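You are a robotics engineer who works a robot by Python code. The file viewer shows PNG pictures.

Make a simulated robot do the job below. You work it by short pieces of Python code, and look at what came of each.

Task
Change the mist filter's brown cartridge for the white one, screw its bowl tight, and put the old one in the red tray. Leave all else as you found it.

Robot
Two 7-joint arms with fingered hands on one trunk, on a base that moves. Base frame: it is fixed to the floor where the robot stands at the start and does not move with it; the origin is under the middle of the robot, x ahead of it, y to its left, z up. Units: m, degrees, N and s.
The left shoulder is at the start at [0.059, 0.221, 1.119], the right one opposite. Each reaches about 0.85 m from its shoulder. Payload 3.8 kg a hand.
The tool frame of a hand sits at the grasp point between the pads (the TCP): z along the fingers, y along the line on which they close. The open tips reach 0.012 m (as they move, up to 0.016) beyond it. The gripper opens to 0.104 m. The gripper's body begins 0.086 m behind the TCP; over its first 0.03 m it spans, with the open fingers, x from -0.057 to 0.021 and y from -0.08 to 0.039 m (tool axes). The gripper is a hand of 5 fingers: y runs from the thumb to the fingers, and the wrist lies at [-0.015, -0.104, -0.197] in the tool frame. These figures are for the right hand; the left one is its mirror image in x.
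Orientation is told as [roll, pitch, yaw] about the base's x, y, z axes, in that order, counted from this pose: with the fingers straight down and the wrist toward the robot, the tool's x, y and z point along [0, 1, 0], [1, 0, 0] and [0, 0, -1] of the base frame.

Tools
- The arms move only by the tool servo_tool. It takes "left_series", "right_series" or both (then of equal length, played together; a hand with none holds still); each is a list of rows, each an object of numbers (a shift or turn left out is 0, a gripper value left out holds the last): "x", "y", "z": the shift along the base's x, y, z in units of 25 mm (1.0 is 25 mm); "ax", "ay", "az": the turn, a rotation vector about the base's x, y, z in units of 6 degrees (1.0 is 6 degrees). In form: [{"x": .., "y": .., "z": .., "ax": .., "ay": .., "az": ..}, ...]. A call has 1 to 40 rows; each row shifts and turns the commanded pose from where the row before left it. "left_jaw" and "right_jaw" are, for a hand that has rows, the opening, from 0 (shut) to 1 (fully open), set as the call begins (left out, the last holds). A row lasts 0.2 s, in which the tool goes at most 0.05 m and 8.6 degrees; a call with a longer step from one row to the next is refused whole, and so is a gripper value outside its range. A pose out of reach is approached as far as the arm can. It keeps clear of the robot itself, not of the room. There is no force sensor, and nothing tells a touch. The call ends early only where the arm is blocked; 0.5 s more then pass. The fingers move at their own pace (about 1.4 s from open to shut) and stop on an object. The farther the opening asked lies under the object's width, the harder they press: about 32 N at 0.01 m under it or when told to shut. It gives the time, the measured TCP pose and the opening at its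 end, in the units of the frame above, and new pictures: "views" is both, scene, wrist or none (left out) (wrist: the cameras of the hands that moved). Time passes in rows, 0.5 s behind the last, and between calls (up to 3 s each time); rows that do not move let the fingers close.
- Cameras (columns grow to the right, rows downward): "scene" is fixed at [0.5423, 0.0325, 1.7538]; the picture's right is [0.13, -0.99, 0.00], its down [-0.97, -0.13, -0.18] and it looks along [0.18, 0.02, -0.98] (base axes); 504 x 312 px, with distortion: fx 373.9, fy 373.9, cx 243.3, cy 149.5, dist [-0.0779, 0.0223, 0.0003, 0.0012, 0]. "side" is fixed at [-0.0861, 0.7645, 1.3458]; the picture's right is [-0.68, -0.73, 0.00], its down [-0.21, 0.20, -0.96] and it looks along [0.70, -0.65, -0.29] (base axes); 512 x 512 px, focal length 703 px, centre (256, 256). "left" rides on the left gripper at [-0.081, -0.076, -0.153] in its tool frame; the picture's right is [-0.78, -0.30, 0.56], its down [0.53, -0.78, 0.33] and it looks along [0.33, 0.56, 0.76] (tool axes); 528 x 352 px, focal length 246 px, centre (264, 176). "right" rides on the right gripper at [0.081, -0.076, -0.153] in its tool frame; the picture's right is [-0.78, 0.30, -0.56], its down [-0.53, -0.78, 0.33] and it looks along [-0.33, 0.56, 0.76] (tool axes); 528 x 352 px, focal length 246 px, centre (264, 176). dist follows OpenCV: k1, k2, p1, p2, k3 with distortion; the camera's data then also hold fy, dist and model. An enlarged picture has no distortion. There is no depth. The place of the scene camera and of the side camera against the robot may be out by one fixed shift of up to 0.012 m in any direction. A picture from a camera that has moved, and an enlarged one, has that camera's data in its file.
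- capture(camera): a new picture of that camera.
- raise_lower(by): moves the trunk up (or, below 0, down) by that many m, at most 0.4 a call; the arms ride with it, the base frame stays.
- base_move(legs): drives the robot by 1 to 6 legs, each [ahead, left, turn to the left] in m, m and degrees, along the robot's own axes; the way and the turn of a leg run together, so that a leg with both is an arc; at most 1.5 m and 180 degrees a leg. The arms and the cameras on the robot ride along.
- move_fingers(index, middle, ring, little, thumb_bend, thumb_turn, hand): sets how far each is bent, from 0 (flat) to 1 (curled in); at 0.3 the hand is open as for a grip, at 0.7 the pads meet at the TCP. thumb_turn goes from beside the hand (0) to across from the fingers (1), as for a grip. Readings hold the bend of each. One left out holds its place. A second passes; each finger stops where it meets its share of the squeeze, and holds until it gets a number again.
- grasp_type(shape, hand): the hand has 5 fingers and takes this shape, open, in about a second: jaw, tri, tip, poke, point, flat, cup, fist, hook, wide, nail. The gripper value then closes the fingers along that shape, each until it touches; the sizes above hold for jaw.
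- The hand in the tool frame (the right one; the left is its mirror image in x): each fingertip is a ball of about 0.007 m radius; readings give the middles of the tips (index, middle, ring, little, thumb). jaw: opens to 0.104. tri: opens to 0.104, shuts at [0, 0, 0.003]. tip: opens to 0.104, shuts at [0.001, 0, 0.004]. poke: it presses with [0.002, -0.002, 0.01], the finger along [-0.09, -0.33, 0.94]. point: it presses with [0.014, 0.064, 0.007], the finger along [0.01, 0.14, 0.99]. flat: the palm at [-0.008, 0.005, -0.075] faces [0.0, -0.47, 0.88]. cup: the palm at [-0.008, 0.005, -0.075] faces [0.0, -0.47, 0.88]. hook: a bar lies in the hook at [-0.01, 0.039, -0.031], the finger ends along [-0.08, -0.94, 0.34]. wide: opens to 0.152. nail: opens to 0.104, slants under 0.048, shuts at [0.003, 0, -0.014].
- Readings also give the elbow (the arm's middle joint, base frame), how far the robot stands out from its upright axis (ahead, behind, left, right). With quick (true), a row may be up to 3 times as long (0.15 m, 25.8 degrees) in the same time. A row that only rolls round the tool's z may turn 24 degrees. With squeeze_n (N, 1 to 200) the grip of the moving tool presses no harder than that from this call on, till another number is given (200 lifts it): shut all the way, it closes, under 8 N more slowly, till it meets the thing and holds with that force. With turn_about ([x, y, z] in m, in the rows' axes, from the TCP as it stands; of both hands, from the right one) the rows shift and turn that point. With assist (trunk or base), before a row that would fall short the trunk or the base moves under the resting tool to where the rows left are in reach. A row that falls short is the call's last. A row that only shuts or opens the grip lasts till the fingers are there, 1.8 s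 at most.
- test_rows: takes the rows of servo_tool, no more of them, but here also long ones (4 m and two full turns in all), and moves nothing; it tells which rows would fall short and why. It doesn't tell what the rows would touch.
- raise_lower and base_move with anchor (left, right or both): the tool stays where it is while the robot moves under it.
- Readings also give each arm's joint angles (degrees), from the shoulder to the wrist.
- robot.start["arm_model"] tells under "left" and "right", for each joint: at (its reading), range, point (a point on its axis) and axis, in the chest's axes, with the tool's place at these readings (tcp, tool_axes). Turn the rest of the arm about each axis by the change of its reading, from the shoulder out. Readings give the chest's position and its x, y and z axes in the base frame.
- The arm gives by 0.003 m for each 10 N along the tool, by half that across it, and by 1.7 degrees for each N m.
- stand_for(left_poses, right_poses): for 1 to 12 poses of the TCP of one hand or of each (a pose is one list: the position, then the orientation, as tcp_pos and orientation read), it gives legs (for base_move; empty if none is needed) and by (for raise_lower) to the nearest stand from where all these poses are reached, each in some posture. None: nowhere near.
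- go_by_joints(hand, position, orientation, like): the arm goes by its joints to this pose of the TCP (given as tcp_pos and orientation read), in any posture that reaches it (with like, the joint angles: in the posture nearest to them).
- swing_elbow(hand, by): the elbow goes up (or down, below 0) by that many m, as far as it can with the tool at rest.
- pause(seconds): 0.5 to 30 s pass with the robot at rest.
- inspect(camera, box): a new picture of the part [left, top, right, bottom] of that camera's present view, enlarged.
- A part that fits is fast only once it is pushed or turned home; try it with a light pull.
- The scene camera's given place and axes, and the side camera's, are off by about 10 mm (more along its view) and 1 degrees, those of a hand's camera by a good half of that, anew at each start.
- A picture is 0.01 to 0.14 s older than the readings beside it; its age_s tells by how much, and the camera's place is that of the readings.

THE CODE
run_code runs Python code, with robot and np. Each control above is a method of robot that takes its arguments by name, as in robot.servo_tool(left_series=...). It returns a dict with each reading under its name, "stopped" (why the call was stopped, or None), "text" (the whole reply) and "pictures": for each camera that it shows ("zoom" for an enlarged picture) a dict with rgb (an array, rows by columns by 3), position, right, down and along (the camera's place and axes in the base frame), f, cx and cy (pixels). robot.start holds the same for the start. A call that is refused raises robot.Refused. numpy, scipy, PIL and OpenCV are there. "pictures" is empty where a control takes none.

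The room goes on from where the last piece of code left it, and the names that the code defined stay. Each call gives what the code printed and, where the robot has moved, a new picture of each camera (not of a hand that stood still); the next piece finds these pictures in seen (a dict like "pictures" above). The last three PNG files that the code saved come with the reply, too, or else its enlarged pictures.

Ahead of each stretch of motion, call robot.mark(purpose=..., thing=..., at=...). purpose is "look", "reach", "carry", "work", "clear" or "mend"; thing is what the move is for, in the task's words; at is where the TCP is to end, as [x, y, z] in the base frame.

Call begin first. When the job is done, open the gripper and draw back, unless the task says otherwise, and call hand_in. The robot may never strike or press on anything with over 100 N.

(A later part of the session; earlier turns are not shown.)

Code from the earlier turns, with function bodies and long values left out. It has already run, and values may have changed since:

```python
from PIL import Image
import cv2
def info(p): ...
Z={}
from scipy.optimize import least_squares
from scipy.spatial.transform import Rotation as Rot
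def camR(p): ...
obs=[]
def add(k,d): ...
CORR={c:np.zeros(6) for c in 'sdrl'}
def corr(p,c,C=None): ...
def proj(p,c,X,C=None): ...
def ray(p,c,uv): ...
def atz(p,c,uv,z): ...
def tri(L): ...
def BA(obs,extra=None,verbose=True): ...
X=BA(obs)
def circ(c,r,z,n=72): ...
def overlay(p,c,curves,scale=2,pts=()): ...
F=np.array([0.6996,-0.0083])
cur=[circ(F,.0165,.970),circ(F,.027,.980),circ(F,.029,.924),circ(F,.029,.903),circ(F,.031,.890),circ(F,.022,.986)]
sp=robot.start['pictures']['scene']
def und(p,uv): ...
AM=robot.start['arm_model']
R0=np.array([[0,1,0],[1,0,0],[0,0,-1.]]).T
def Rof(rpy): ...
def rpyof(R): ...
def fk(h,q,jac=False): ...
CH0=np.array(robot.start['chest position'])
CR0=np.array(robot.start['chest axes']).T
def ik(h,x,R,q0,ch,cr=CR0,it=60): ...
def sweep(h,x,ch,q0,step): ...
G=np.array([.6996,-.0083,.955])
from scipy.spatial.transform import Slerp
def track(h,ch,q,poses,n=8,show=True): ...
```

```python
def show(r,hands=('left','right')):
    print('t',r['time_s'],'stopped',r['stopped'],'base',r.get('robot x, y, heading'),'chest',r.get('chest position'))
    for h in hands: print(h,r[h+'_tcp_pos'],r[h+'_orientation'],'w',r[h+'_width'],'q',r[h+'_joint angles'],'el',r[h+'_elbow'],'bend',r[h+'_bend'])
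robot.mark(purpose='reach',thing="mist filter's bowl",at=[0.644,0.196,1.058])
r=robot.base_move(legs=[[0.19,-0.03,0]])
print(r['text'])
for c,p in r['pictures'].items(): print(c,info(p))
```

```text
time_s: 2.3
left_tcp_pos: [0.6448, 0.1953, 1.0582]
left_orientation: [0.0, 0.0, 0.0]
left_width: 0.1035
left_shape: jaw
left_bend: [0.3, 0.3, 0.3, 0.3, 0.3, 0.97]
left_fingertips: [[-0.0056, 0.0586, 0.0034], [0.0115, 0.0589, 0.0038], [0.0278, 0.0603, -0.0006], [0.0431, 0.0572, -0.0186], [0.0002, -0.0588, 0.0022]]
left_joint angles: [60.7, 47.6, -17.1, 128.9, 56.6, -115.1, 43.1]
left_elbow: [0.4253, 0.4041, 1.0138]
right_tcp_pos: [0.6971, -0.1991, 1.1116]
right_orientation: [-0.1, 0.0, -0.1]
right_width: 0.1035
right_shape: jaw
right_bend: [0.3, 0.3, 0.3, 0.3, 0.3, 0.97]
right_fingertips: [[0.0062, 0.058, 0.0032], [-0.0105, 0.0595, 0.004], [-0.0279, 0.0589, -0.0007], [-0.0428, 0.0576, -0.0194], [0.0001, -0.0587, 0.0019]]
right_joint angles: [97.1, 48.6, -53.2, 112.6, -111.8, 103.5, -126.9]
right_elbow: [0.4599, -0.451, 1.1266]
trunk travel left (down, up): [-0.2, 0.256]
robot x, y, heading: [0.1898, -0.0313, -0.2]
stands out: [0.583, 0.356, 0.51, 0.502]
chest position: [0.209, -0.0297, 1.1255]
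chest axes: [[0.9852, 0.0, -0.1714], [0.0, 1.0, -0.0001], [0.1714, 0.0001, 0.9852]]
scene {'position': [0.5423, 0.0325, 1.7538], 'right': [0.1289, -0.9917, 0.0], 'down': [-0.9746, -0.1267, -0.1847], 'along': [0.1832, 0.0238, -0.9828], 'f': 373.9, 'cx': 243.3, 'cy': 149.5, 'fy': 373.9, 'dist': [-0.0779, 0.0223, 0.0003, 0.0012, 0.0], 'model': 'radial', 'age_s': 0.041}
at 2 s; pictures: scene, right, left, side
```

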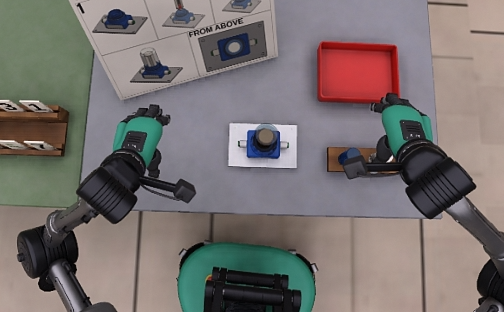

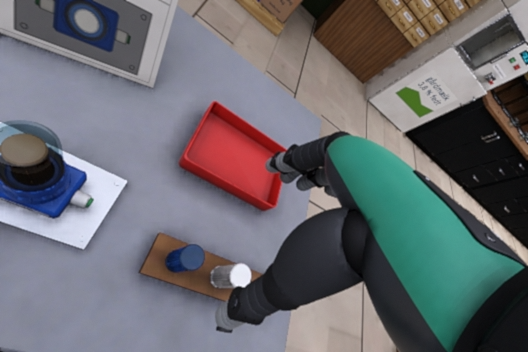

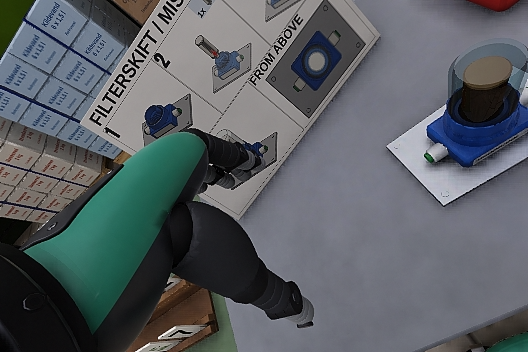

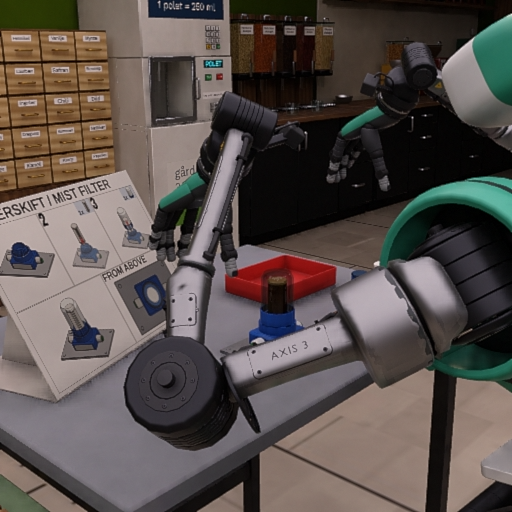

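```python
Z['l_f2']=robot.inspect(camera='left',box=[348,60,528,215])['pictures']['zoom']
Z['r_f2']=robot.inspect(camera='right',box=[0,115,200,255])['pictures']['zoom']
Z['r_rack2']=robot.inspect(camera='right',box=[130,215,280,315])['pictures']['zoom']
for k in('l_f2','r_f2','r_rack2'):
    print(k,info(Z[k]))
    print({n:np.round(proj(Z[k],k[0],X[n]),1).tolist() for n in X if 0<proj(Z[k],k[0],X[n])[0]<528 and 0<proj(Z[k],k[0],X[n])[1]<352})
```

```text
l_f2 {'position': [0.5687, 0.1155, 1.2104], 'right': [-0.2959, -0.7769, -0.5557], 'down': [-0.7769, 0.5342, -0.3332], 'along': [0.5558, 0.3332, -0.7617], 'f': 557.9, 'cx': -71.5, 'cy': 263.4, 'age_s': 0.02}
{'bFL': [234.7, 199.3], 'bFR': [482.0, 28.4], 'bNL': [345.3, 309.0], 'brown': [443.9, 30.5], 'pFL': [209.5, 199.7], 'pFR': [483.2, 8.6], 'pNL': [342.0, 336.4]}
r_f2 {'position': [0.6201, -0.1185, 1.2646], 'right': [0.297, -0.7761, 0.5564], 'down': [-0.7773, -0.5349, -0.3313], 'along': [0.5547, -0.3341, -0.762], 'f': 617.7, 'cx': 663.8, 'cy': 153.4, 'age_s': 0.047}
{'bFR': [289.7, 172.6], 'bNR': [196.8, 312.6], 'brown': [50.6, 87.8], 'kFL': [398.2, 296.0], 'pFR': [316.8, 167.7], 'pNR': [206.6, 339.3]}
r_rack2 {'position': [0.6201, -0.1185, 1.2646], 'right': [0.297, -0.7761, 0.5564], 'down': [-0.7773, -0.5349, -0.3313], 'along': [0.5547, -0.3341, -0.762], 'f': 864.7, 'cx': 471.7, 'cy': -137.3, 'age_s': 0.047}
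{'blue': [212.0, 149.9], 'hFL': [428.6, 240.6], 'hFR': [458.6, 252.5], 'hNL': [417.9, 280.3], 'hNR': [449.3, 291.4], 'kFL': [99.8, 62.3], 'kFR': [514.2, 229.4], 'white': [383.8, 215.5]}
at 2 s; pictures: 016_zoom.png, 017_zoom.png, 018_zoom.png
```

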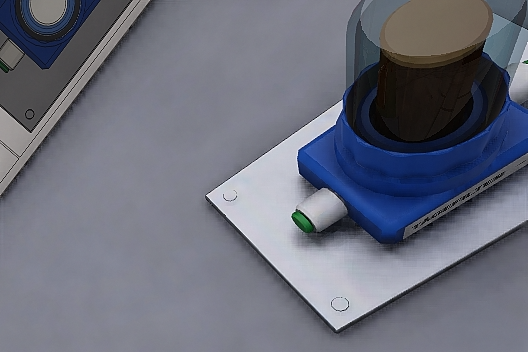

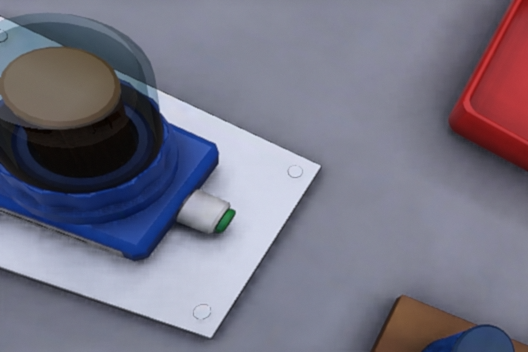

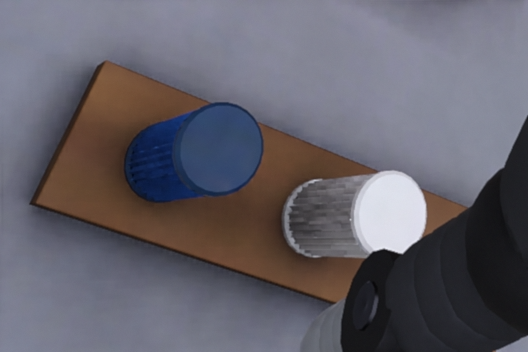

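```python
MOUNT={'left':np.array([-.081,-.076,-.153]),'right':np.array([.081,-.076,-.153])}
def fixpos(p,h,rd):
    R=Rof(rd[h+'_orientation']);q=np.array(rd[h+'_tcp_pos'])+R@MOUNT[h]
    if 'raw' not in p: p['raw']=np.array(p['position'])
    p['position']=.7*q+.3*p['raw']; return p
for k,h,rd in(('r_f','right',robot.start),('r_rack','right',robot.start),('l_f','left',robot.start),('l_f2','left',r),('r_f2','right',r),('r_rack2','right',r)): fixpos(Z[k],h,rd)
add('l_f2',dict(bFL=(230,195),bNL=(340,304),pFL=(206,196),pNL=(337,331),brown=(437,24)))
add('r_f2',dict(bFR=(295,171.5),bNR=(202,312),pFR=(321,166),pNR=(212,337),brown=(59,85),kFL=(402,296)))
add('r_rack2',dict(blue=(221,147),kFL=(105,61),white=(392,213)))
X=BA(obs)
last=r
CMD={h:[np.array(r[h+'_tcp_pos']),Rof(r[h+'_orientation'])] for h in('left','right')}
def rows_of(P,Rs):
    out=[]
    for i in range(1,len(P)):
        d=(P[i]-P[i-1])/.025;w=Rot.from_matrix(Rs[i]@Rs[i-1].T).as_rotvec(degrees=True)/6
        out.append(dict(zip(('x','y','z','ax','ay','az'),[float(round(v,5)) for v in np.r_[d,w]])))
    return out
def path(h,wps,v=.035,w=7.5,n=None,ease=True,start=None,smooth=0):
    """wps: list of (pos, rpy or R); returns sampled poses at even pace with soft start and end"""
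    p,R=start or CMD[h];P=[p];Rs=[R]
    for q,o in wps:
        P.append(np.array(q,float));Rs.append(Rof(o) if np.shape(o)==(3,) else o)
    c=[max(np.linalg.norm(P[i+1]-P[i])/v,Rot.from_matrix(Rs[i+1]@Rs[i].T).magnitude()*57.3/w,1e-6) for i in range(len(P)-1)]
    T=np.r_[0,np.cumsum(c)]
    if n is None: n=max(1,int(np.ceil(T[-1]+(1 if ease and T[-1]>1.5 else 0))))
    wt=np.ones(n)
    if ease and n>2: wt[0]=wt[-1]=.5
    s=np.r_[0,np.cumsum(wt)]/wt.sum()*T[-1];s=np.clip(s,0,T[-1])
    PP=np.array([np.interp(s,T,np.array(P)[:,k]) for k in range(3)]).T
    for _ in range(smooth): PP[1:-1]=.25*PP[:-2]+.5*PP[1:-1]+.25*PP[2:]
    return list(PP),list(Slerp(T,Rot.from_matrix(Rs))(s).as_matrix())
def play(L=None,R=None,test=False,**kw):
    global last
    a={};n=max(len(x[0]) for x in(L,R) if x)-1
    for h,x in(('left',L),('right',R)):
        if x:
            rw=rows_of(*x);rw+=[{'x':0.0}]*(n-len(rw));a[h+'_series']=rw
    if test: return robot.test_rows(**a)
    r=robot.servo_tool(**a,**kw);last=r
    for h,x in(('left',L),('right',R)):
        if x:
            CMD[h]=[x[0][-1],x[1][-1]]
            e=(np.array(r[h+'_tcp_pos'])-CMD[h][0])*1000;er=Rot.from_matrix(Rof(r[h+'_orientation'])@CMD[h][1].T).as_rotvec(degrees=True)
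            print(h,'t',r['time_s'],r[h+'_tcp_pos'],r[h+'_orientation'],'w',r[h+'_width'],'off mm',np.round(e,1),'deg',np.round(er,1),'q',np.round(r[h+'_joint angles']))
    if r['stopped']: print('STOPPED',r['stopped'],'\n',r['text'])
    return r
F=X['brown'][:2].copy()
for y0 in(-90,-110,-130):
    L=path('left',[([F[0]-.01,F[1]+.06,1.05],[0,0,y0*.7]),([*F,1.02],[0,0,y0]),([*F,.955],[0,0,y0])],v=.05,w=8.5)
    print(y0,len(L[0]),play(L=L,test=True)['text'])
rows=[dict(x=(F[0]-.6448)/.025,y=(F[1]-.1953)/.025,z=-1.5,az=-15),dict(z=-2.6)]+[dict(az=2.5)]*13
print(robot.test_rows(left_series=rows)['text'])
```

```text
rms 0.4614274598493692
s [ 0.0024  0.0113 -0.0112 -0.0098  0.0138  0.0209]
d [ 0.0001  0.0018 -0.0132  0.0007 -0.0027  0.0094]
r [ 0.003  -0.0002  0.0049 -0.0007  0.0034 -0.0002]
l [-0.0021  0.0011  0.0015  0.004  -0.0128 -0.0026]
bFL [0.7455 0.0669 0.8533]
bFR [ 0.7563 -0.081   0.8546]
bNL [0.6574 0.0602 0.8537]
bNR [ 0.6686 -0.0877  0.8539]
blue [ 0.6922 -0.2128  0.9368]
brown [ 0.7062 -0.0106  0.9683]
hFL [ 0.7126 -0.3527  0.8625]
hFR [ 0.7138 -0.3715  0.8625]
hNL [ 0.694  -0.3538  0.8625]
hNR [ 0.6955 -0.3727  0.8625]
kFL [ 0.7186 -0.1708  0.8625]
kFR [ 0.7366 -0.4005  0.8624]
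kNR [ 0.6769 -0.4044  0.8625]
pFL [0.7551 0.0781 0.8516]
pFR [ 0.7679 -0.0907  0.8516]
pNL [0.6461 0.0695 0.8516]
pNR [ 0.6595 -0.0992  0.8517]
white [ 0.6981 -0.288   0.9363]
-90 14 every row is in reach
left fingertips at the last pose, as now bent (base frame): [[0.7, -0.068, 0.952], [0.717, -0.069, 0.951], [0.734, -0.07, 0.955], [0.749, -0.067, 0.974], [0.706, 0.049, 0.953]]
-110 17 every row is in reach
left fingertips at the last pose, as now bent (base frame): [[0.681, -0.063, 0.952], [0.696, -0.069, 0.951], [0.712, -0.076, 0.955], [0.727, -0.078, 0.974], [0.726, 0.045, 0.953]]
-130 19 every row is in reach
left fingertips at the last pose, as now bent (base frame): [[0.664, -0.051, 0.953], [0.677, -0.062, 0.952], [0.689, -0.074, 0.956], [0.703, -0.081, 0.975], [0.744, 0.035, 0.954]]
every row is in reach
left fingertips at the last pose, as now bent (base frame): [[0.697, 0.048, 0.953], [0.68, 0.044, 0.952], [0.664, 0.041, 0.956], [0.65, 0.034, 0.975], [0.722, -0.067, 0.954]]
at 2 s; pictures: scene, side
```

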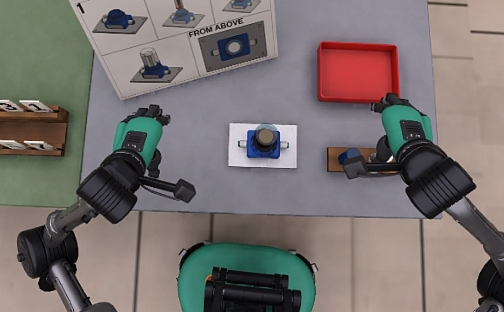

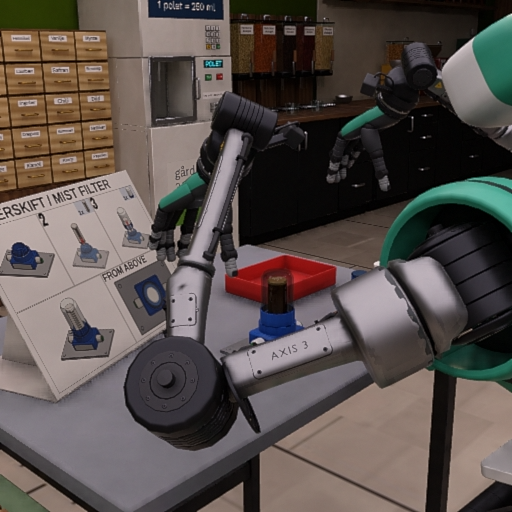

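```python
robot.mark(purpose='reach',thing="mist filter's bowl",at=[float(F[0]),float(F[1]),1.015])
r=robot.grasp_type(shape='tri',hand='left');print(r['left_fingertips'],r['left_bend'])
L=path('left',[([F[0]-.012,F[1]+.05,1.045],[0,0,-85]),([*F,1.015],[0,0,-120])],v=.04,w=8.2,smooth=2)
Rr=path('right',[([.64,-.215,1.04],[40,0,0])],n=9)
print(play(L=L,R=Rr,test=True)['text'])
r=play(L=L,R=Rr)
```

```text
[[-0.0092, 0.0577, 0.003], [0.0088, 0.0591, 0.0045], [0.0249, -0.0076, -0.0485], [0.0368, -0.0088, -0.0551], [0.0002, -0.0588, 0.0022]] [0.31, 0.3, 0.91, 0.92, 0.3, 0.97]
every row is in reach
left fingertips at the last pose, as now bent (base frame): [[0.669, -0.056, 1.013], [0.684, -0.066, 1.012], [0.732, -0.016, 1.065], [0.742, -0.021, 1.072], [0.735, 0.041, 1.014]]
right fingertips at the last pose, as now bent (base frame): [[0.698, -0.209, 1.042], [0.699, -0.221, 1.03], [0.7, -0.237, 1.022], [0.698, -0.26, 1.027], [0.581, -0.214, 1.039]]
left t 6.9 [0.7052, -0.0107, 1.0173] [0.0, 0.0, -120.0] w 0.102 off mm [-1.  -0.1  2.3] deg [0. 0. 0.] q [  87.   16.  -49.   69.  100. -106.  -64.]
right t 6.9 [0.6385, -0.2149, 1.0406] [40.0, 0.1, 0.1] w 0.1035 off mm [-1.5  0.1  0.6] deg [-0.   0.1  0.1] q [  62.   92.  -40.  132.  -82.   46. -125.]
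at 7 s; pictures: scene, right, left, side
```

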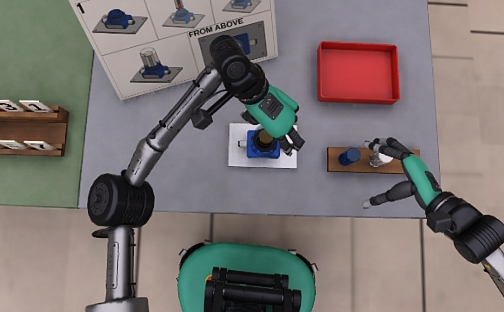

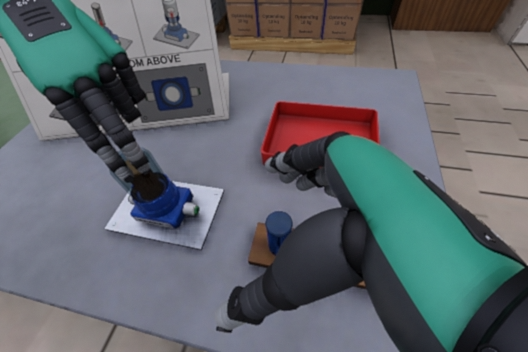

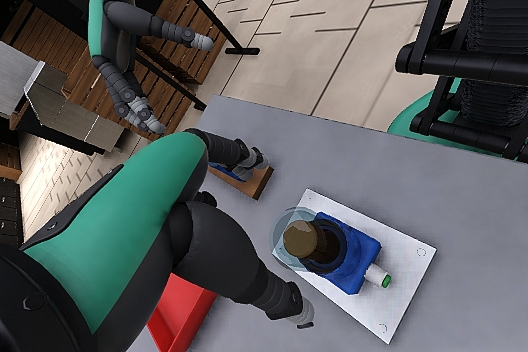

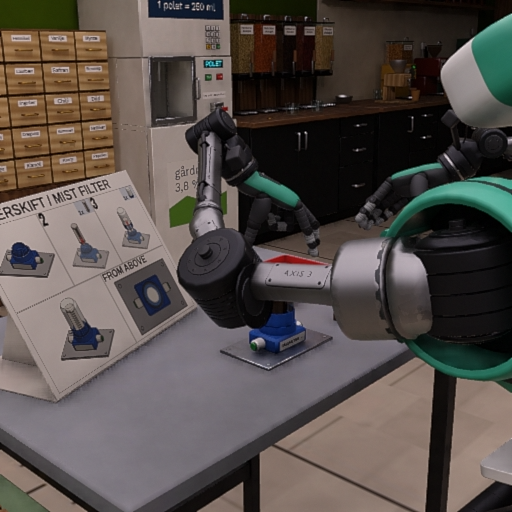

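```python
def zoom(key,cam,box):
    p=robot.inspect(camera=cam,box=box)['pictures']['zoom']
    if cam in MOUNT: fixpos(p,cam,last)
    Z[key]=p;H,W=p['rgb'].shape[:2]
    print(key,{n:np.round(proj(p,key[0],X[n]),1).tolist() for n in X if 0<proj(p,key[0],X[n])[0]<W and 0<proj(p,key[0],X[n])[1]<H})
    return p
zoom('l_f3','left',[225,180,471,348]);zoom('r_f3','right',[60,130,250,255]);zoom('d_f3','side',[215,270,340,380])
print(last['text'])
```

```text
l_f3 {'bFL': [336.7, 302.9], 'bFR': [122.8, 143.1], 'bNL': [417.4, 145.7], 'bNR': [183.8, 30.7], 'brown': [160.2, 111.8], 'kFL': [65.7, 33.3], 'pFL': [348.6, 337.4], 'pFR': [106.9, 149.1], 'pNL': [449.7, 138.4], 'pNR': [179.7, 13.4]}
r_f3 {'bFL': [225.0, 144.0], 'bFR': [432.9, 176.9], 'bNL': [148.6, 263.3], 'bNR': [379.7, 310.1], 'brown': [200.4, 100.7], 'pFL': [220.5, 131.0], 'pFR': [455.3, 167.9], 'pNL': [125.6, 278.0], 'pNR': [392.2, 332.7]}
d_f3 {'bFL': [55.7, 353.4], 'bFR': [289.8, 248.8], 'bNL': [214.0, 414.3], 'bNR': [445.1, 301.9], 'brown': [255.6, 70.0], 'kFL': [485.8, 203.6], 'pFL': [20.2, 357.9], 'pFR': [286.9, 242.4], 'pNL': [216.6, 435.5], 'pNR': [478.7, 305.4]}
time_s: 6.9
left_tcp_pos: [0.7052, -0.0107, 1.0173]
left_orientation: [0.0, 0.0, -120.0]
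left_width: 0.102
left_shape: tri
left_bend: [0.31, 0.3, 0.95, 0.96, 0.3, 0.97]
left_fingertips: [[-0.0092, 0.0577, 0.003], [0.0088, 0.0591, 0.0045], [0.0246, -0.0077, -0.0552], [0.0369, -0.008, -0.0628], [0.0, -0.06, 0.0016]]
left_joint angles: [86.7, 16.0, -49.4, 69.4, 99.9, -105.7, -63.5]
left_elbow: [0.5352, 0.25, 1.0725]
right_tcp_pos: [0.6385, -0.2149, 1.0406]
right_orientation: [40.0, 0.1, 0.1]
right_width: 0.1035
right_shape: jaw
right_bend: [0.3, 0.3, 0.3, 0.3, 0.3, 0.97]
right_fingertips: [[0.0062, 0.058, 0.0032], [-0.0105, 0.0595, 0.004], [-0.0279, 0.0589, -0.0007], [-0.0428, 0.0576, -0.0194], [0.0001, -0.0587, 0.0019]]
right_joint angles: [62.4, 91.5, -40.5, 131.6, -82.0, 46.0, -124.8]
right_elbow: [0.2725, -0.5439, 1.1279]
left joints allow a turn about the tool's z of: [40.0, -250.0]
right joints allow a turn about the tool's z of: [320.0, -20.0]
trunk travel left (down, up): [-0.2, 0.256]
robot x, y, heading: [0.1896, -0.0313, -0.2]
stands out: [0.642, 0.355, 0.36, 0.581]
chest position: [0.2101, -0.0317, 1.1257]
chest axes: [[0.985, 0.0001, -0.1726], [0.0, 1.0, 0.0001], [0.1726, -0.0001, 0.985]]
at 7 s; pictures: 028_zoom.png, 029_zoom.png, 030_zoom.png
```

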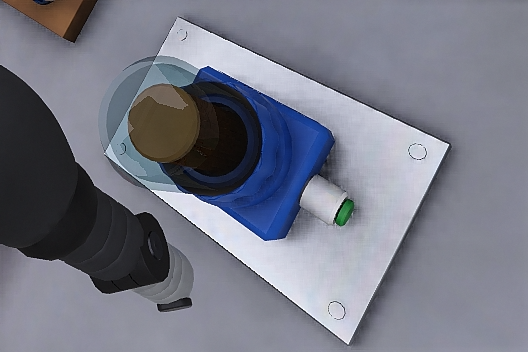

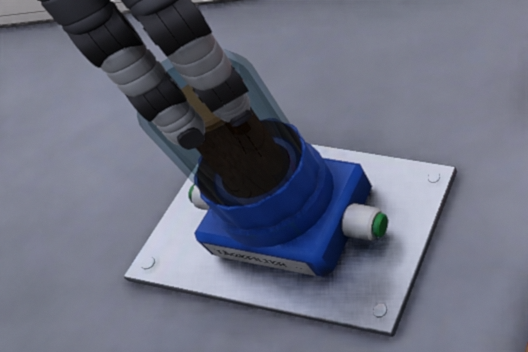

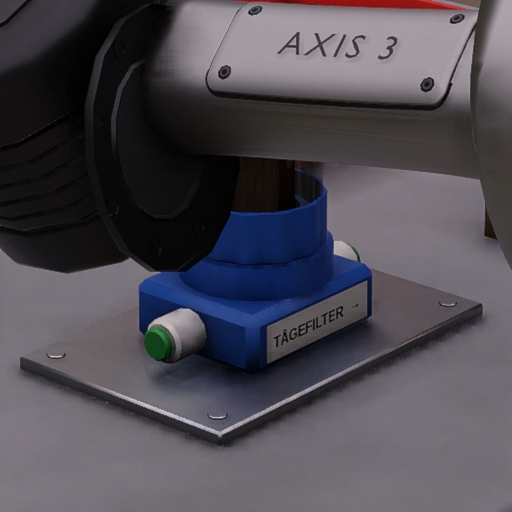

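```python
add('l_f3',dict(bFL=(337,310),bFR=(121,148),bNL=(417.5,151.5),bNR=(182,35),pFL=(349,344),pNL=(450,144),pNR=(178,17),brown=(160.5,121)))
add('r_f3',dict(bFR=(433.5,177),bNL=(148,263),bNR=(380,310),pFR=(456,167.5),pNL=(124,277),pNR=(393,332.5)))
add('d_f3',dict(bFL=(56,353),bNL=(217,414),bNR=(448,302),pFL=(20,358),pNL=(219,435),pNR=(482,305)))
def posekey(k): return (k[0],)+tuple(np.round(Z[k].get('raw',Z[k]['position']),4))
PN={}
def BA(obs,extra=None,verbose=True):
    names=sorted({n for _,n,_ in obs})
    X0=np.array([tri([(Z[k],k[0],uv) for k,n,uv in obs if n==m]) for m in names])
    pk=sorted({posekey(k) for k,_,_ in obs if k[0] in 'lr'});pi={k:pk.index(posekey(k)) for k,_,_ in obs if k[0] in 'lr'}
    sig={'s':(.010,.012),'d':(.010,.012),'r':(.004,.007),'l':(.004,.007)};m=6*len(pk)
    def res(v):
        C={c:v[6*i:6*i+6] for i,c in enumerate('sdrl')};N=v[24:24+m].reshape(-1,6);X=dict(zip(names,v[24+m:].reshape(-1,3)));r=[]
        for k,n,uv in obs: r+=list((proj(Z[k],k[0],X[n],C[k[0]]+(N[pi[k]] if k in pi else 0))-uv)/.8)
        for c in 'sdrl': r+=list(C[c][:3]/sig[c][0])+list(C[c][3:]/sig[c][1])
        r+=list((N/np.array([.0008]*3+[.0012]*3)).ravel())
        zs=[X[n][2] for n in('pFL','pFR','pNL','pNR')]; r+=list((np.array(zs)-np.mean(zs))/.0002)
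        zs=[X[n][2] for n in('kFL','kFR','kNR','hFL','hFR','hNL','hNR')]; r+=list((np.array(zs)-np.mean(zs))/.0002)
        if extra: r+=list(extra(X,C))
        return np.array(r)
    s=least_squares(res,np.r_[np.concatenate([CORR[c] for c in 'sdrl']),np.zeros(m),X0.ravel()],x_scale=.01)
    X=dict(zip(names,s.x[24+m:].reshape(-1,3)));sd=np.sqrt(np.diag(np.linalg.inv(s.jac.T@s.jac)))[24+m:].reshape(-1,3)
    for i,c in enumerate('sdrl'): CORR[c]=s.x[6*i:6*i+6]
    for i,k in enumerate(pk): PN[k]=s.x[24+6*i:30+6*i]
    if verbose:
        print('rms',np.sqrt(np.mean(s.fun[:2*len(obs)]**2))*.8)
        for c in CORR: print(c,CORR[c])
        print(np.round(s.x[24:24+m].reshape(-1,6)*1000,1))
        for n,d in zip(names,sd): print(n,X[n],np.round(d*1000,1))
        print('plate centre',np.mean([X[n] for n in('pFL','pFR','pNL','pNR')],0))
    return X
X=BA(obs)
```

```text
rms 0.4445275113124062
s [ 0.0007  0.0089 -0.0106 -0.0111  0.0162  0.0176]
d [-0.0058  0.008  -0.0034  0.0054  0.0015  0.0097]
r [ 0.0035 -0.0013  0.006   0.0004  0.0035 -0.0032]
l [-0.0035 -0.0007  0.0039  0.003  -0.0076 -0.0027]
[[-0.3 -0.2 -0.2  0.4 -0.4  0.1]
 [ 0.3  0.4  0.2 -0.3  0.3 -0.1]
 [-0.1 -0.2  0.1  0.  -0.1 -0.1]
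 [ 0.5  0.  -0.2 -0.3  0.   0.3]
 [-0.3  0.2  0.3 -0.1 -0.  -0.3]
 [-0.1 -0.3  0.2  0.4  0.1 -0.1]]
bFL [0.7465 0.0666 0.8536] [1.  0.8 1.8]
bFR [ 0.758  -0.0813  0.8545] [1.1 1.  1.9]
bNL [0.6585 0.0597 0.8539] [0.8 0.7 1.8]
bNR [ 0.6702 -0.0882  0.8539] [0.9 0.9 1.8]
blue [ 0.6946 -0.2132  0.9361] [1.2 1.3 1.7]
brown [ 0.7079 -0.0106  0.9675] [0.9 0.8 1.6]
hFL [ 0.7151 -0.3534  0.8625] [1.6 1.8 1.9]
hFR [ 0.7164 -0.3722  0.8625] [1.6 1.9 1.9]
hNL [ 0.6967 -0.3544  0.8624] [1.5 1.8 1.9]
hNR [ 0.6981 -0.3734  0.8625] [1.6 1.9 1.9]
kFL [ 0.7207 -0.1711  0.8625] [1.2 1.1 1.8]
kFR [ 0.7392 -0.4014  0.8624] [1.7 2.  1.9]
kNR [ 0.6797 -0.4053  0.8625] [1.6 2.  1.9]
pFL [0.756  0.0777 0.8519] [1.  0.8 1.8]
pFR [ 0.7695 -0.091   0.8518] [1.2 1.  1.8]
pNL [0.6473 0.0691 0.8519] [0.7 0.7 1.8]
pNR [ 0.6611 -0.0998  0.8519] [0.9 0.9 1.8]
white [ 0.7007 -0.2886  0.9357] [1.4 1.5 1.7]
plate centre [ 0.7085 -0.011   0.8519]
at 7 s; pictures: none, as the robot has not moved
```

```python
p=zoom('r_hand','right',[20,30,200,210])
T=np.array(last['left_tcp_pos']);RL=Rof(last['left_orientation'])
cur=[np.array([T+RL@np.array(q) for q in ([.026,-.02,z],[.026,.04,z])]) for z in(-.01,-.02,-.03,-.04)]
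Image.fromarray(overlay(p,'r',cur,pts=[T+RL@np.array(q) for q in last['left_fingertips']])).save('a.png')
p=zoom('d_hand','side',[230,160,340,270])
Image.fromarray(overlay(p,'d',cur,pts=[T+RL@np.array(q) for q in last['left_fingertips']])).save('b.png')
p=zoom('s_hand','scene',[240,85,330,165])
Image.fromarray(overlay(p,'s',cur,pts=[T+RL@np.array(q) for q in last['left_fingertips']])).save('c.png')
```

```text
r_hand {'bFL': [275.2, 295.3], 'bFR': [422.1, 318.6], 'brown': [259.0, 264.9], 'pFL': [272.1, 286.2], 'pFR': [437.8, 312.1]}
d_hand {}
s_hand {'bFL': [51.2, 164.9], 'bFR': [282.2, 172.3], 'bNL': [46.3, 300.9], 'bNR': [281.1, 308.3], 'brown': [177.9, 199.2], 'kFL': [420.4, 242.1], 'pFL': [35.8, 149.3], 'pFR': [298.1, 157.6]}
at 7 s; pictures: a.png, b.png, c.png
```

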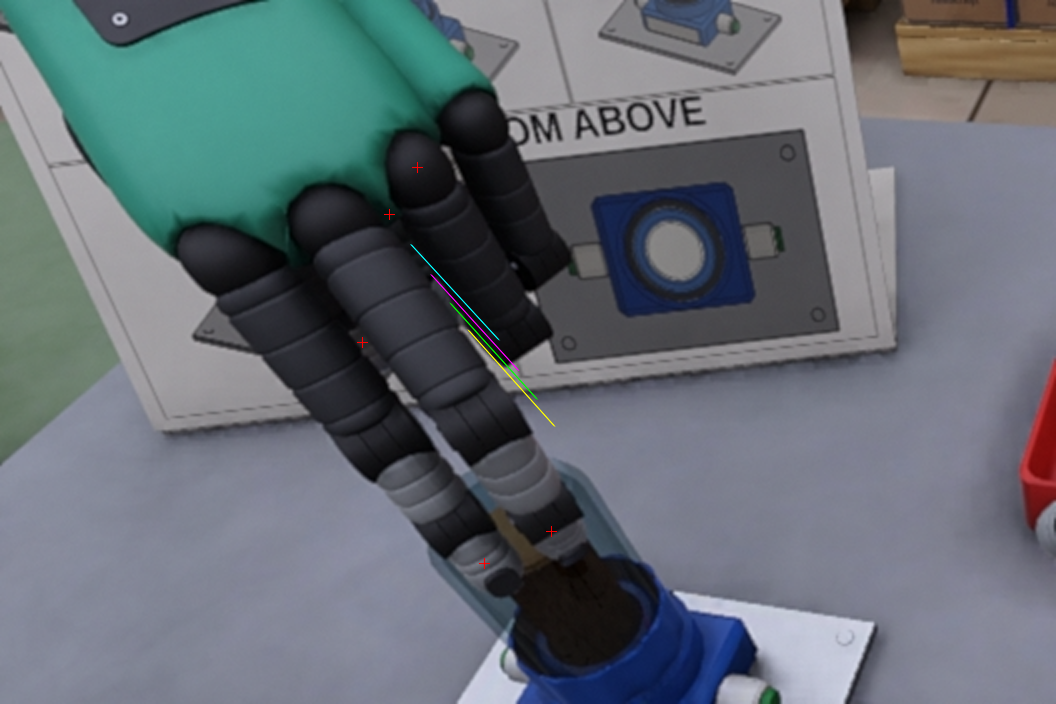

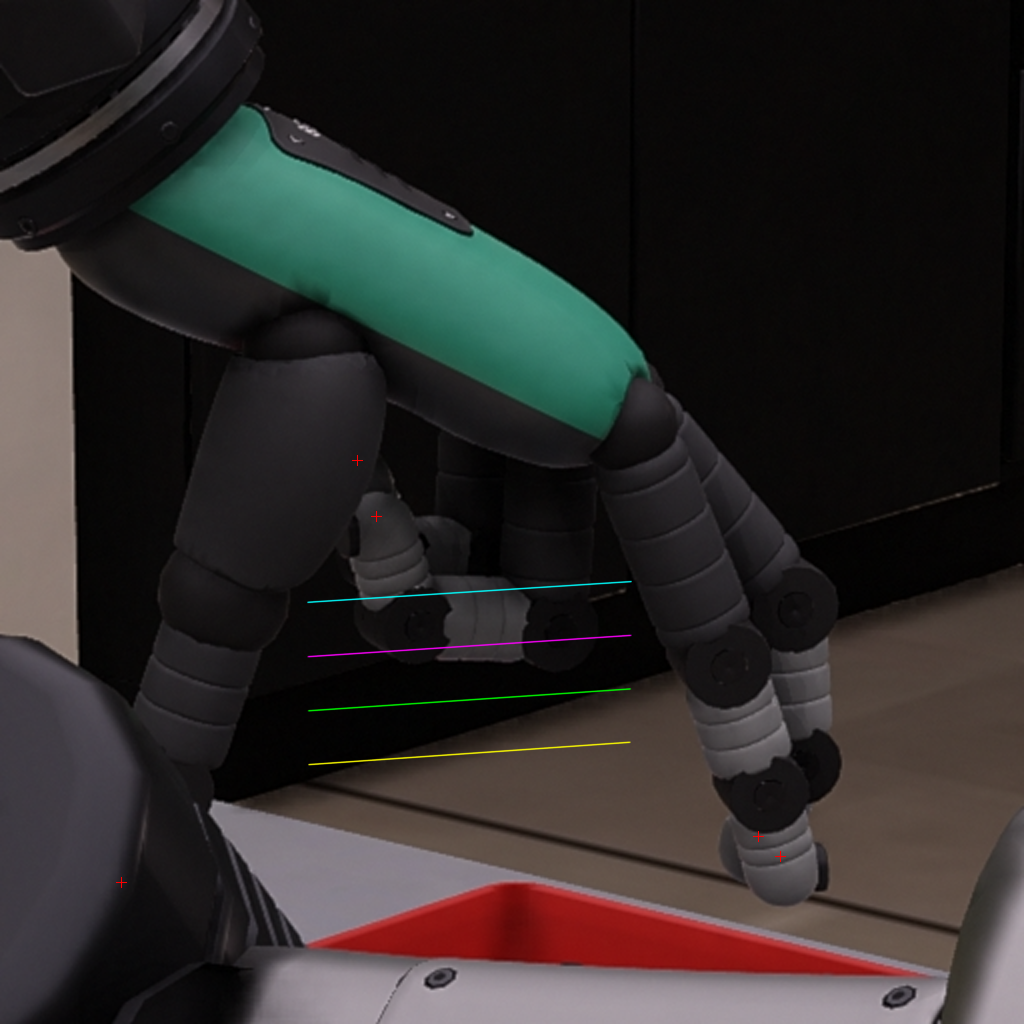

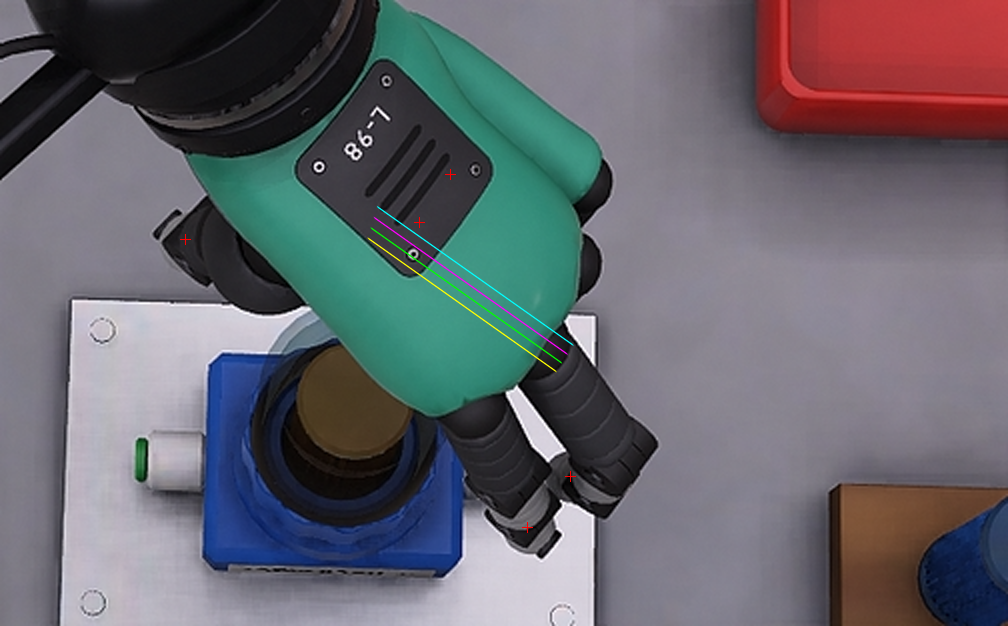

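```python
F=np.array([.7082,-.0108])
GL=np.array([F[0]+.0004,F[1],.957])
robot.mark(purpose='reach',thing="mist filter's bowl",at=GL.tolist())
r=play(L=path('left',[(GL,[0,0,-120])],v=.02),left_jaw=.75)
def grip(h,val,**kw):
    P=[CMD[h][0]]*2;Rs=[CMD[h][1]]*2
    return play(**{'L' if h=='left' else 'R':(P,Rs)},**{h+'_jaw':val},**kw)
r=grip('left',0)
print(r['left_fingertips'],r['left_bend'])
zoom('r_g1','right',[80,120,230,240]);zoom('d_g1','side',[235,260,325,350]);zoom('l_g1','left',[190,120,420,340]);
```

```text
left t 8.2 [0.7056, -0.0107, 0.9568] [-0.1, 0.0, -119.6] w 0.0767 off mm [-3.   0.1 -0.2] deg [0.  0.1 0.4] q [  80.   17.  -51.   72.   97. -102.  -67.]
left t 10.6 [0.7076, -0.011, 0.9579] [-0.2, 0.2, -119.6] w 0.0403 off mm [-1.  -0.2  0.9] deg [0.3 0.1 0.4] q [  80.   17.  -51.   72.   96. -102.  -67.]
[[-0.0095, 0.0279, 0.0047], [0.0087, 0.0287, 0.0035], [0.0249, -0.0056, -0.0635], [0.037, -0.0068, -0.0676], [-0.0002, -0.0341, 0.0031]] [0.53, 0.54, 1.0, 1.0, 0.55, 1.0]
r_g1 {'bFL': [221.6, 178.9], 'bFR': [442.1, 213.9], 'bNL': [140.7, 305.1], 'brown': [197.1, 133.5], 'pFL': [216.9, 165.3], 'pFR': [465.6, 204.2], 'pNL': [116.1, 320.4]}
d_g1 {'bFR': [288.7, 360.6], 'bNR': [507.4, 433.3], 'brown': [241.4, 111.0], 'pFR': [284.5, 350.8]}
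l_g1 {'bFL': [368.5, 343.5], 'bFR': [185.8, 198.1], 'bNL': [443.8, 197.5], 'bNR': [239.8, 99.2], 'blue': [72.0, 28.7], 'brown': [196.2, 165.0], 'hFL': [62.0, 34.6], 'hFR': [55.2, 30.6], 'hNL': [69.7, 21.4], 'hNR': [62.6, 17.8], 'kFL': [141.5, 104.1], 'kFR': [36.9, 38.5], 'pFR': [172.6, 203.4], 'pNL': [473.9, 190.6], 'pNR': [237.0, 84.4], 'white': [35.4, 9.8]}
at 11 s; pictures: scene, left, side, 036_zoom.png, 037_zoom.png, 038_zoom.png
```

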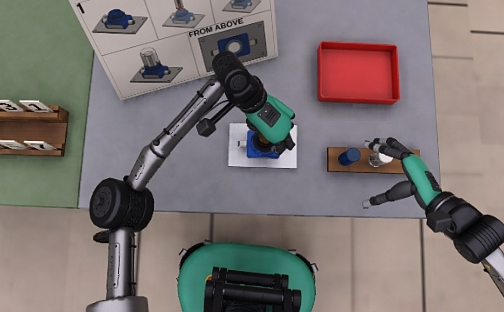

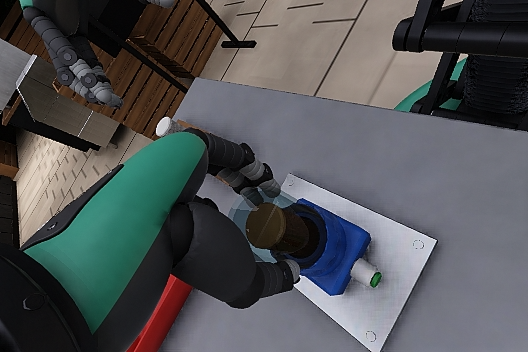

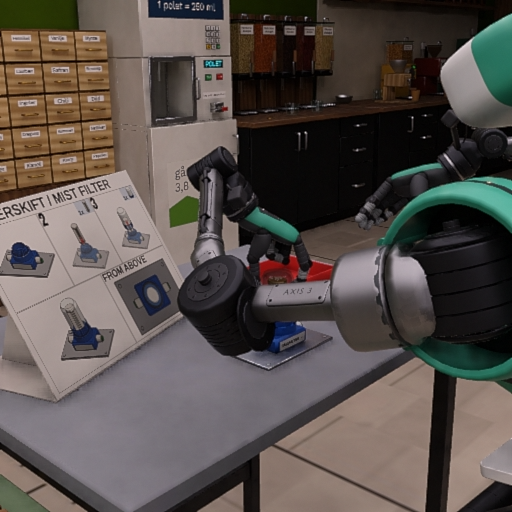

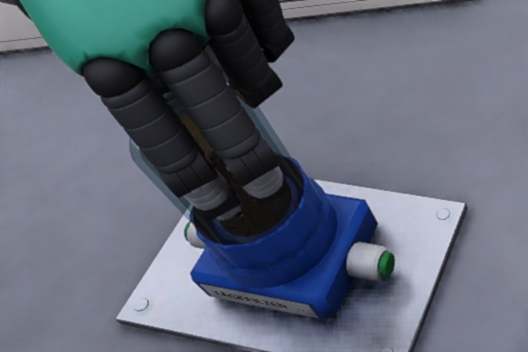

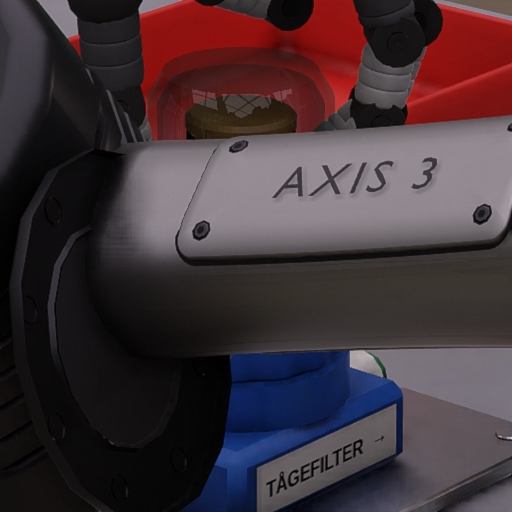

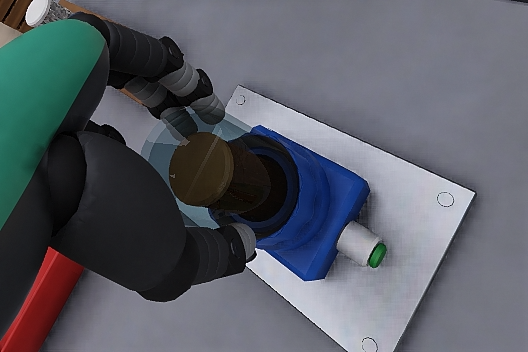

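```python
def centre(h,r):
    t=np.array(r[h+'_fingertips'])[[0,1,4],:2];A=2*(t[1:]-t[0]);b=(t[1:]**2).sum(1)-(t[0]**2).sum();c=np.linalg.solve(A,b)
    cw=np.array(r[h+'_tcp_pos'])+Rof(r[h+'_orientation'])@np.r_[c,0]
    return c,np.linalg.norm(t[0]-c),cw
print(centre('left',r))
OFF=np.array([-.0003,-.0020,0])
AX=(CMD['left'][0]+CMD['left'][1]@OFF)[:2];print('axis (commanded frame)',AX)
def yaw_of(h): return rpyof(CMD[h][1])[2]
def screw(y1,dz=0,w=8.3,n=None,ax=None,first=None):
    y0=yaw_of('left');z0=CMD['left'][0][2];ax=AX if ax is None else ax
    n=n or int(np.ceil(abs(y1-y0)/w+1));wt=np.ones(n)
    if n>2: wt[0]=wt[-1]=.5
    s=np.r_[0,np.cumsum(wt)]/wt.sum();Rs=[Rof([0,0,y0+(y1-y0)*k]) for k in s]
    P=[np.r_[ax,z0+dz*k]-R@OFF for k,R in zip(s,Rs)];P[0]=CMD['left'][0];Rs[0]=CMD['left'][1]
    return P,Rs
zoom('l_c0','left',[255,180,375,290])
robot.mark(purpose='work',thing="mist filter's bowl",at=screw(-80)[0][-1].tolist())
r=play(L=screw(-80,.0004,w=6))
print(r['left_fingertips'],centre('left',r))
zoom('l_c1','left',[255,180,375,290]);zoom('r_g2','right',[80,120,230,240]);
```

```text
(array([ 0.0009, -0.0022]), np.float64(0.03188926056690852), array([ 0.7095, -0.0095,  0.9579]))
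axis (commanded frame) [ 0.7093 -0.0089]
l_c0 {'bFR': [75.5, 204.1], 'bNR': [183.7, 6.3], 'brown': [96.5, 138.0], 'pFR': [49.2, 214.8]}
left t 12.6 [0.7113, -0.0109, 0.9577] [0.1, 0.0, -80.0] w 0.0394 off mm [ 1.3 -0.1  0.3] deg [ 0.  -0.1  0. ] q [ 74.  28. -50.  94.  83. -84. -26.]
[[-0.0075, 0.0288, 0.004], [0.0089, 0.0283, 0.0038], [0.0248, -0.0045, -0.066], [0.0373, -0.0054, -0.0706], [-0.0051, -0.0343, 0.0028]] (array([-0.0002, -0.0025]), np.float64(0.0321485814228267), array([ 0.7106, -0.0085,  0.9577]))
l_c1 {'bFR': [134.4, 59.3], 'brown': [106.4, 132.8], 'pFR': [110.7, 49.7]}
r_g2 {'bFL': [222.4, 179.0], 'bFR': [443.0, 214.2], 'bNL': [141.4, 305.4], 'brown': [197.3, 133.9], 'pFL': [217.8, 165.3], 'pFR': [466.5, 204.4], 'pNL': [116.8, 320.7]}
at 13 s; pictures: scene, left, side, 040_zoom.png, 042_zoom.png, 043_zoom.png
```

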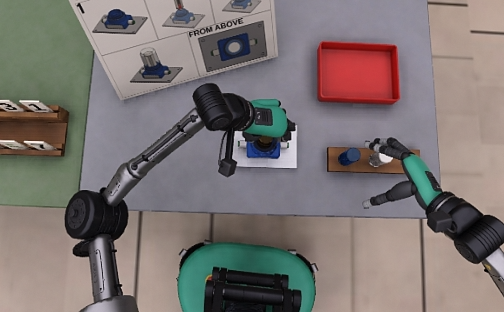

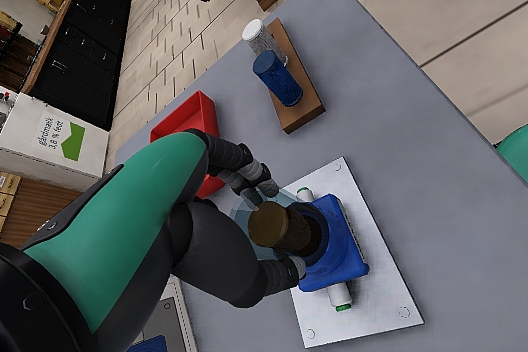

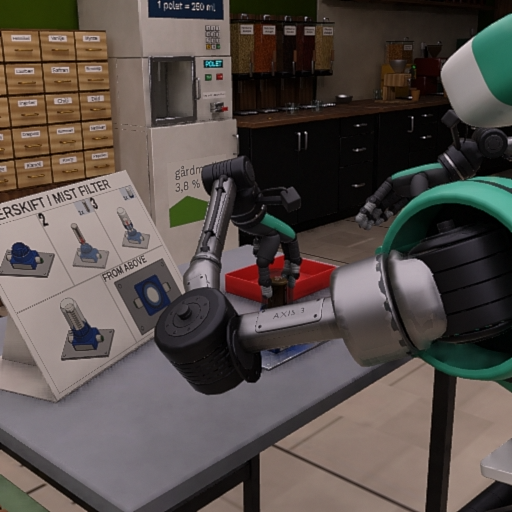

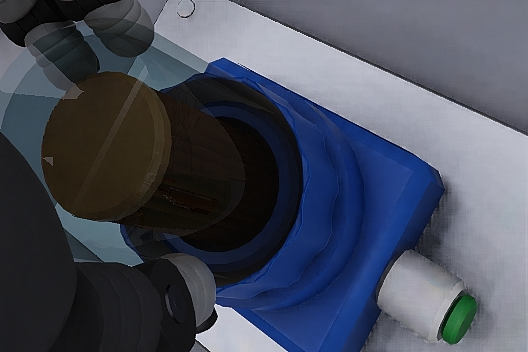

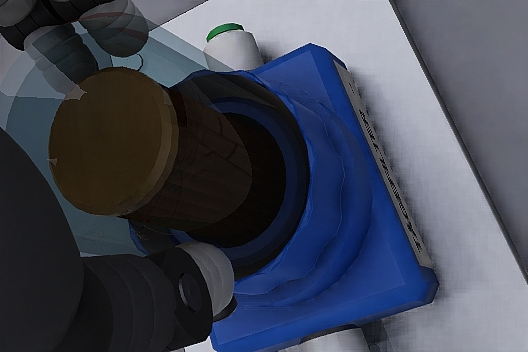

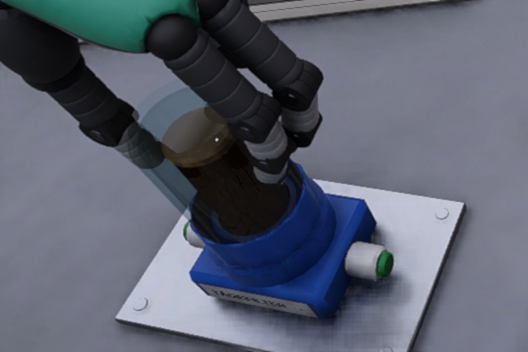

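```python
def boost(a,g=1.0,ch=None):
    a=a.astype(float)
    if ch is not None: a=np.repeat(a[...,ch:ch+1],3,2)
    lo,hi=np.percentile(a,[8,85]);return np.clip((a-lo)/(hi-lo),0,1)**g*255
def big(a,s): return cv2.resize(np.ascontiguousarray(a).astype(np.uint8),None,fx=s,fy=s,interpolation=cv2.INTER_CUBIC)
Image.fromarray(np.hstack([big(boost(Z[k]['rgb'][60:320,180:400],ch=2),3) for k in('l_c0','l_c1')])).save('a.png')
Image.fromarray(np.hstack([big(boost(Z[k]['rgb'][140:300,180:345],ch=2),4) for k in('r_g1','r_g2')])).save('b.png')
zoom('l_g2','left',[200,145,500,345]);
Image.fromarray(big(Z['l_g2']['rgb'],2)).save('c.png')
```

```text
l_g2 {'bFL': [195.8, 330.5], 'bFR': [131.1, 94.3], 'bNL': [360.2, 291.6], 'bNR': [242.2, 37.2], 'brown': [115.7, 134.7], 'pFR': [118.1, 89.0], 'pNL': [396.1, 310.8], 'pNR': [251.1, 18.0]}
at 13 s; pictures: a.png, b.png, c.png
```

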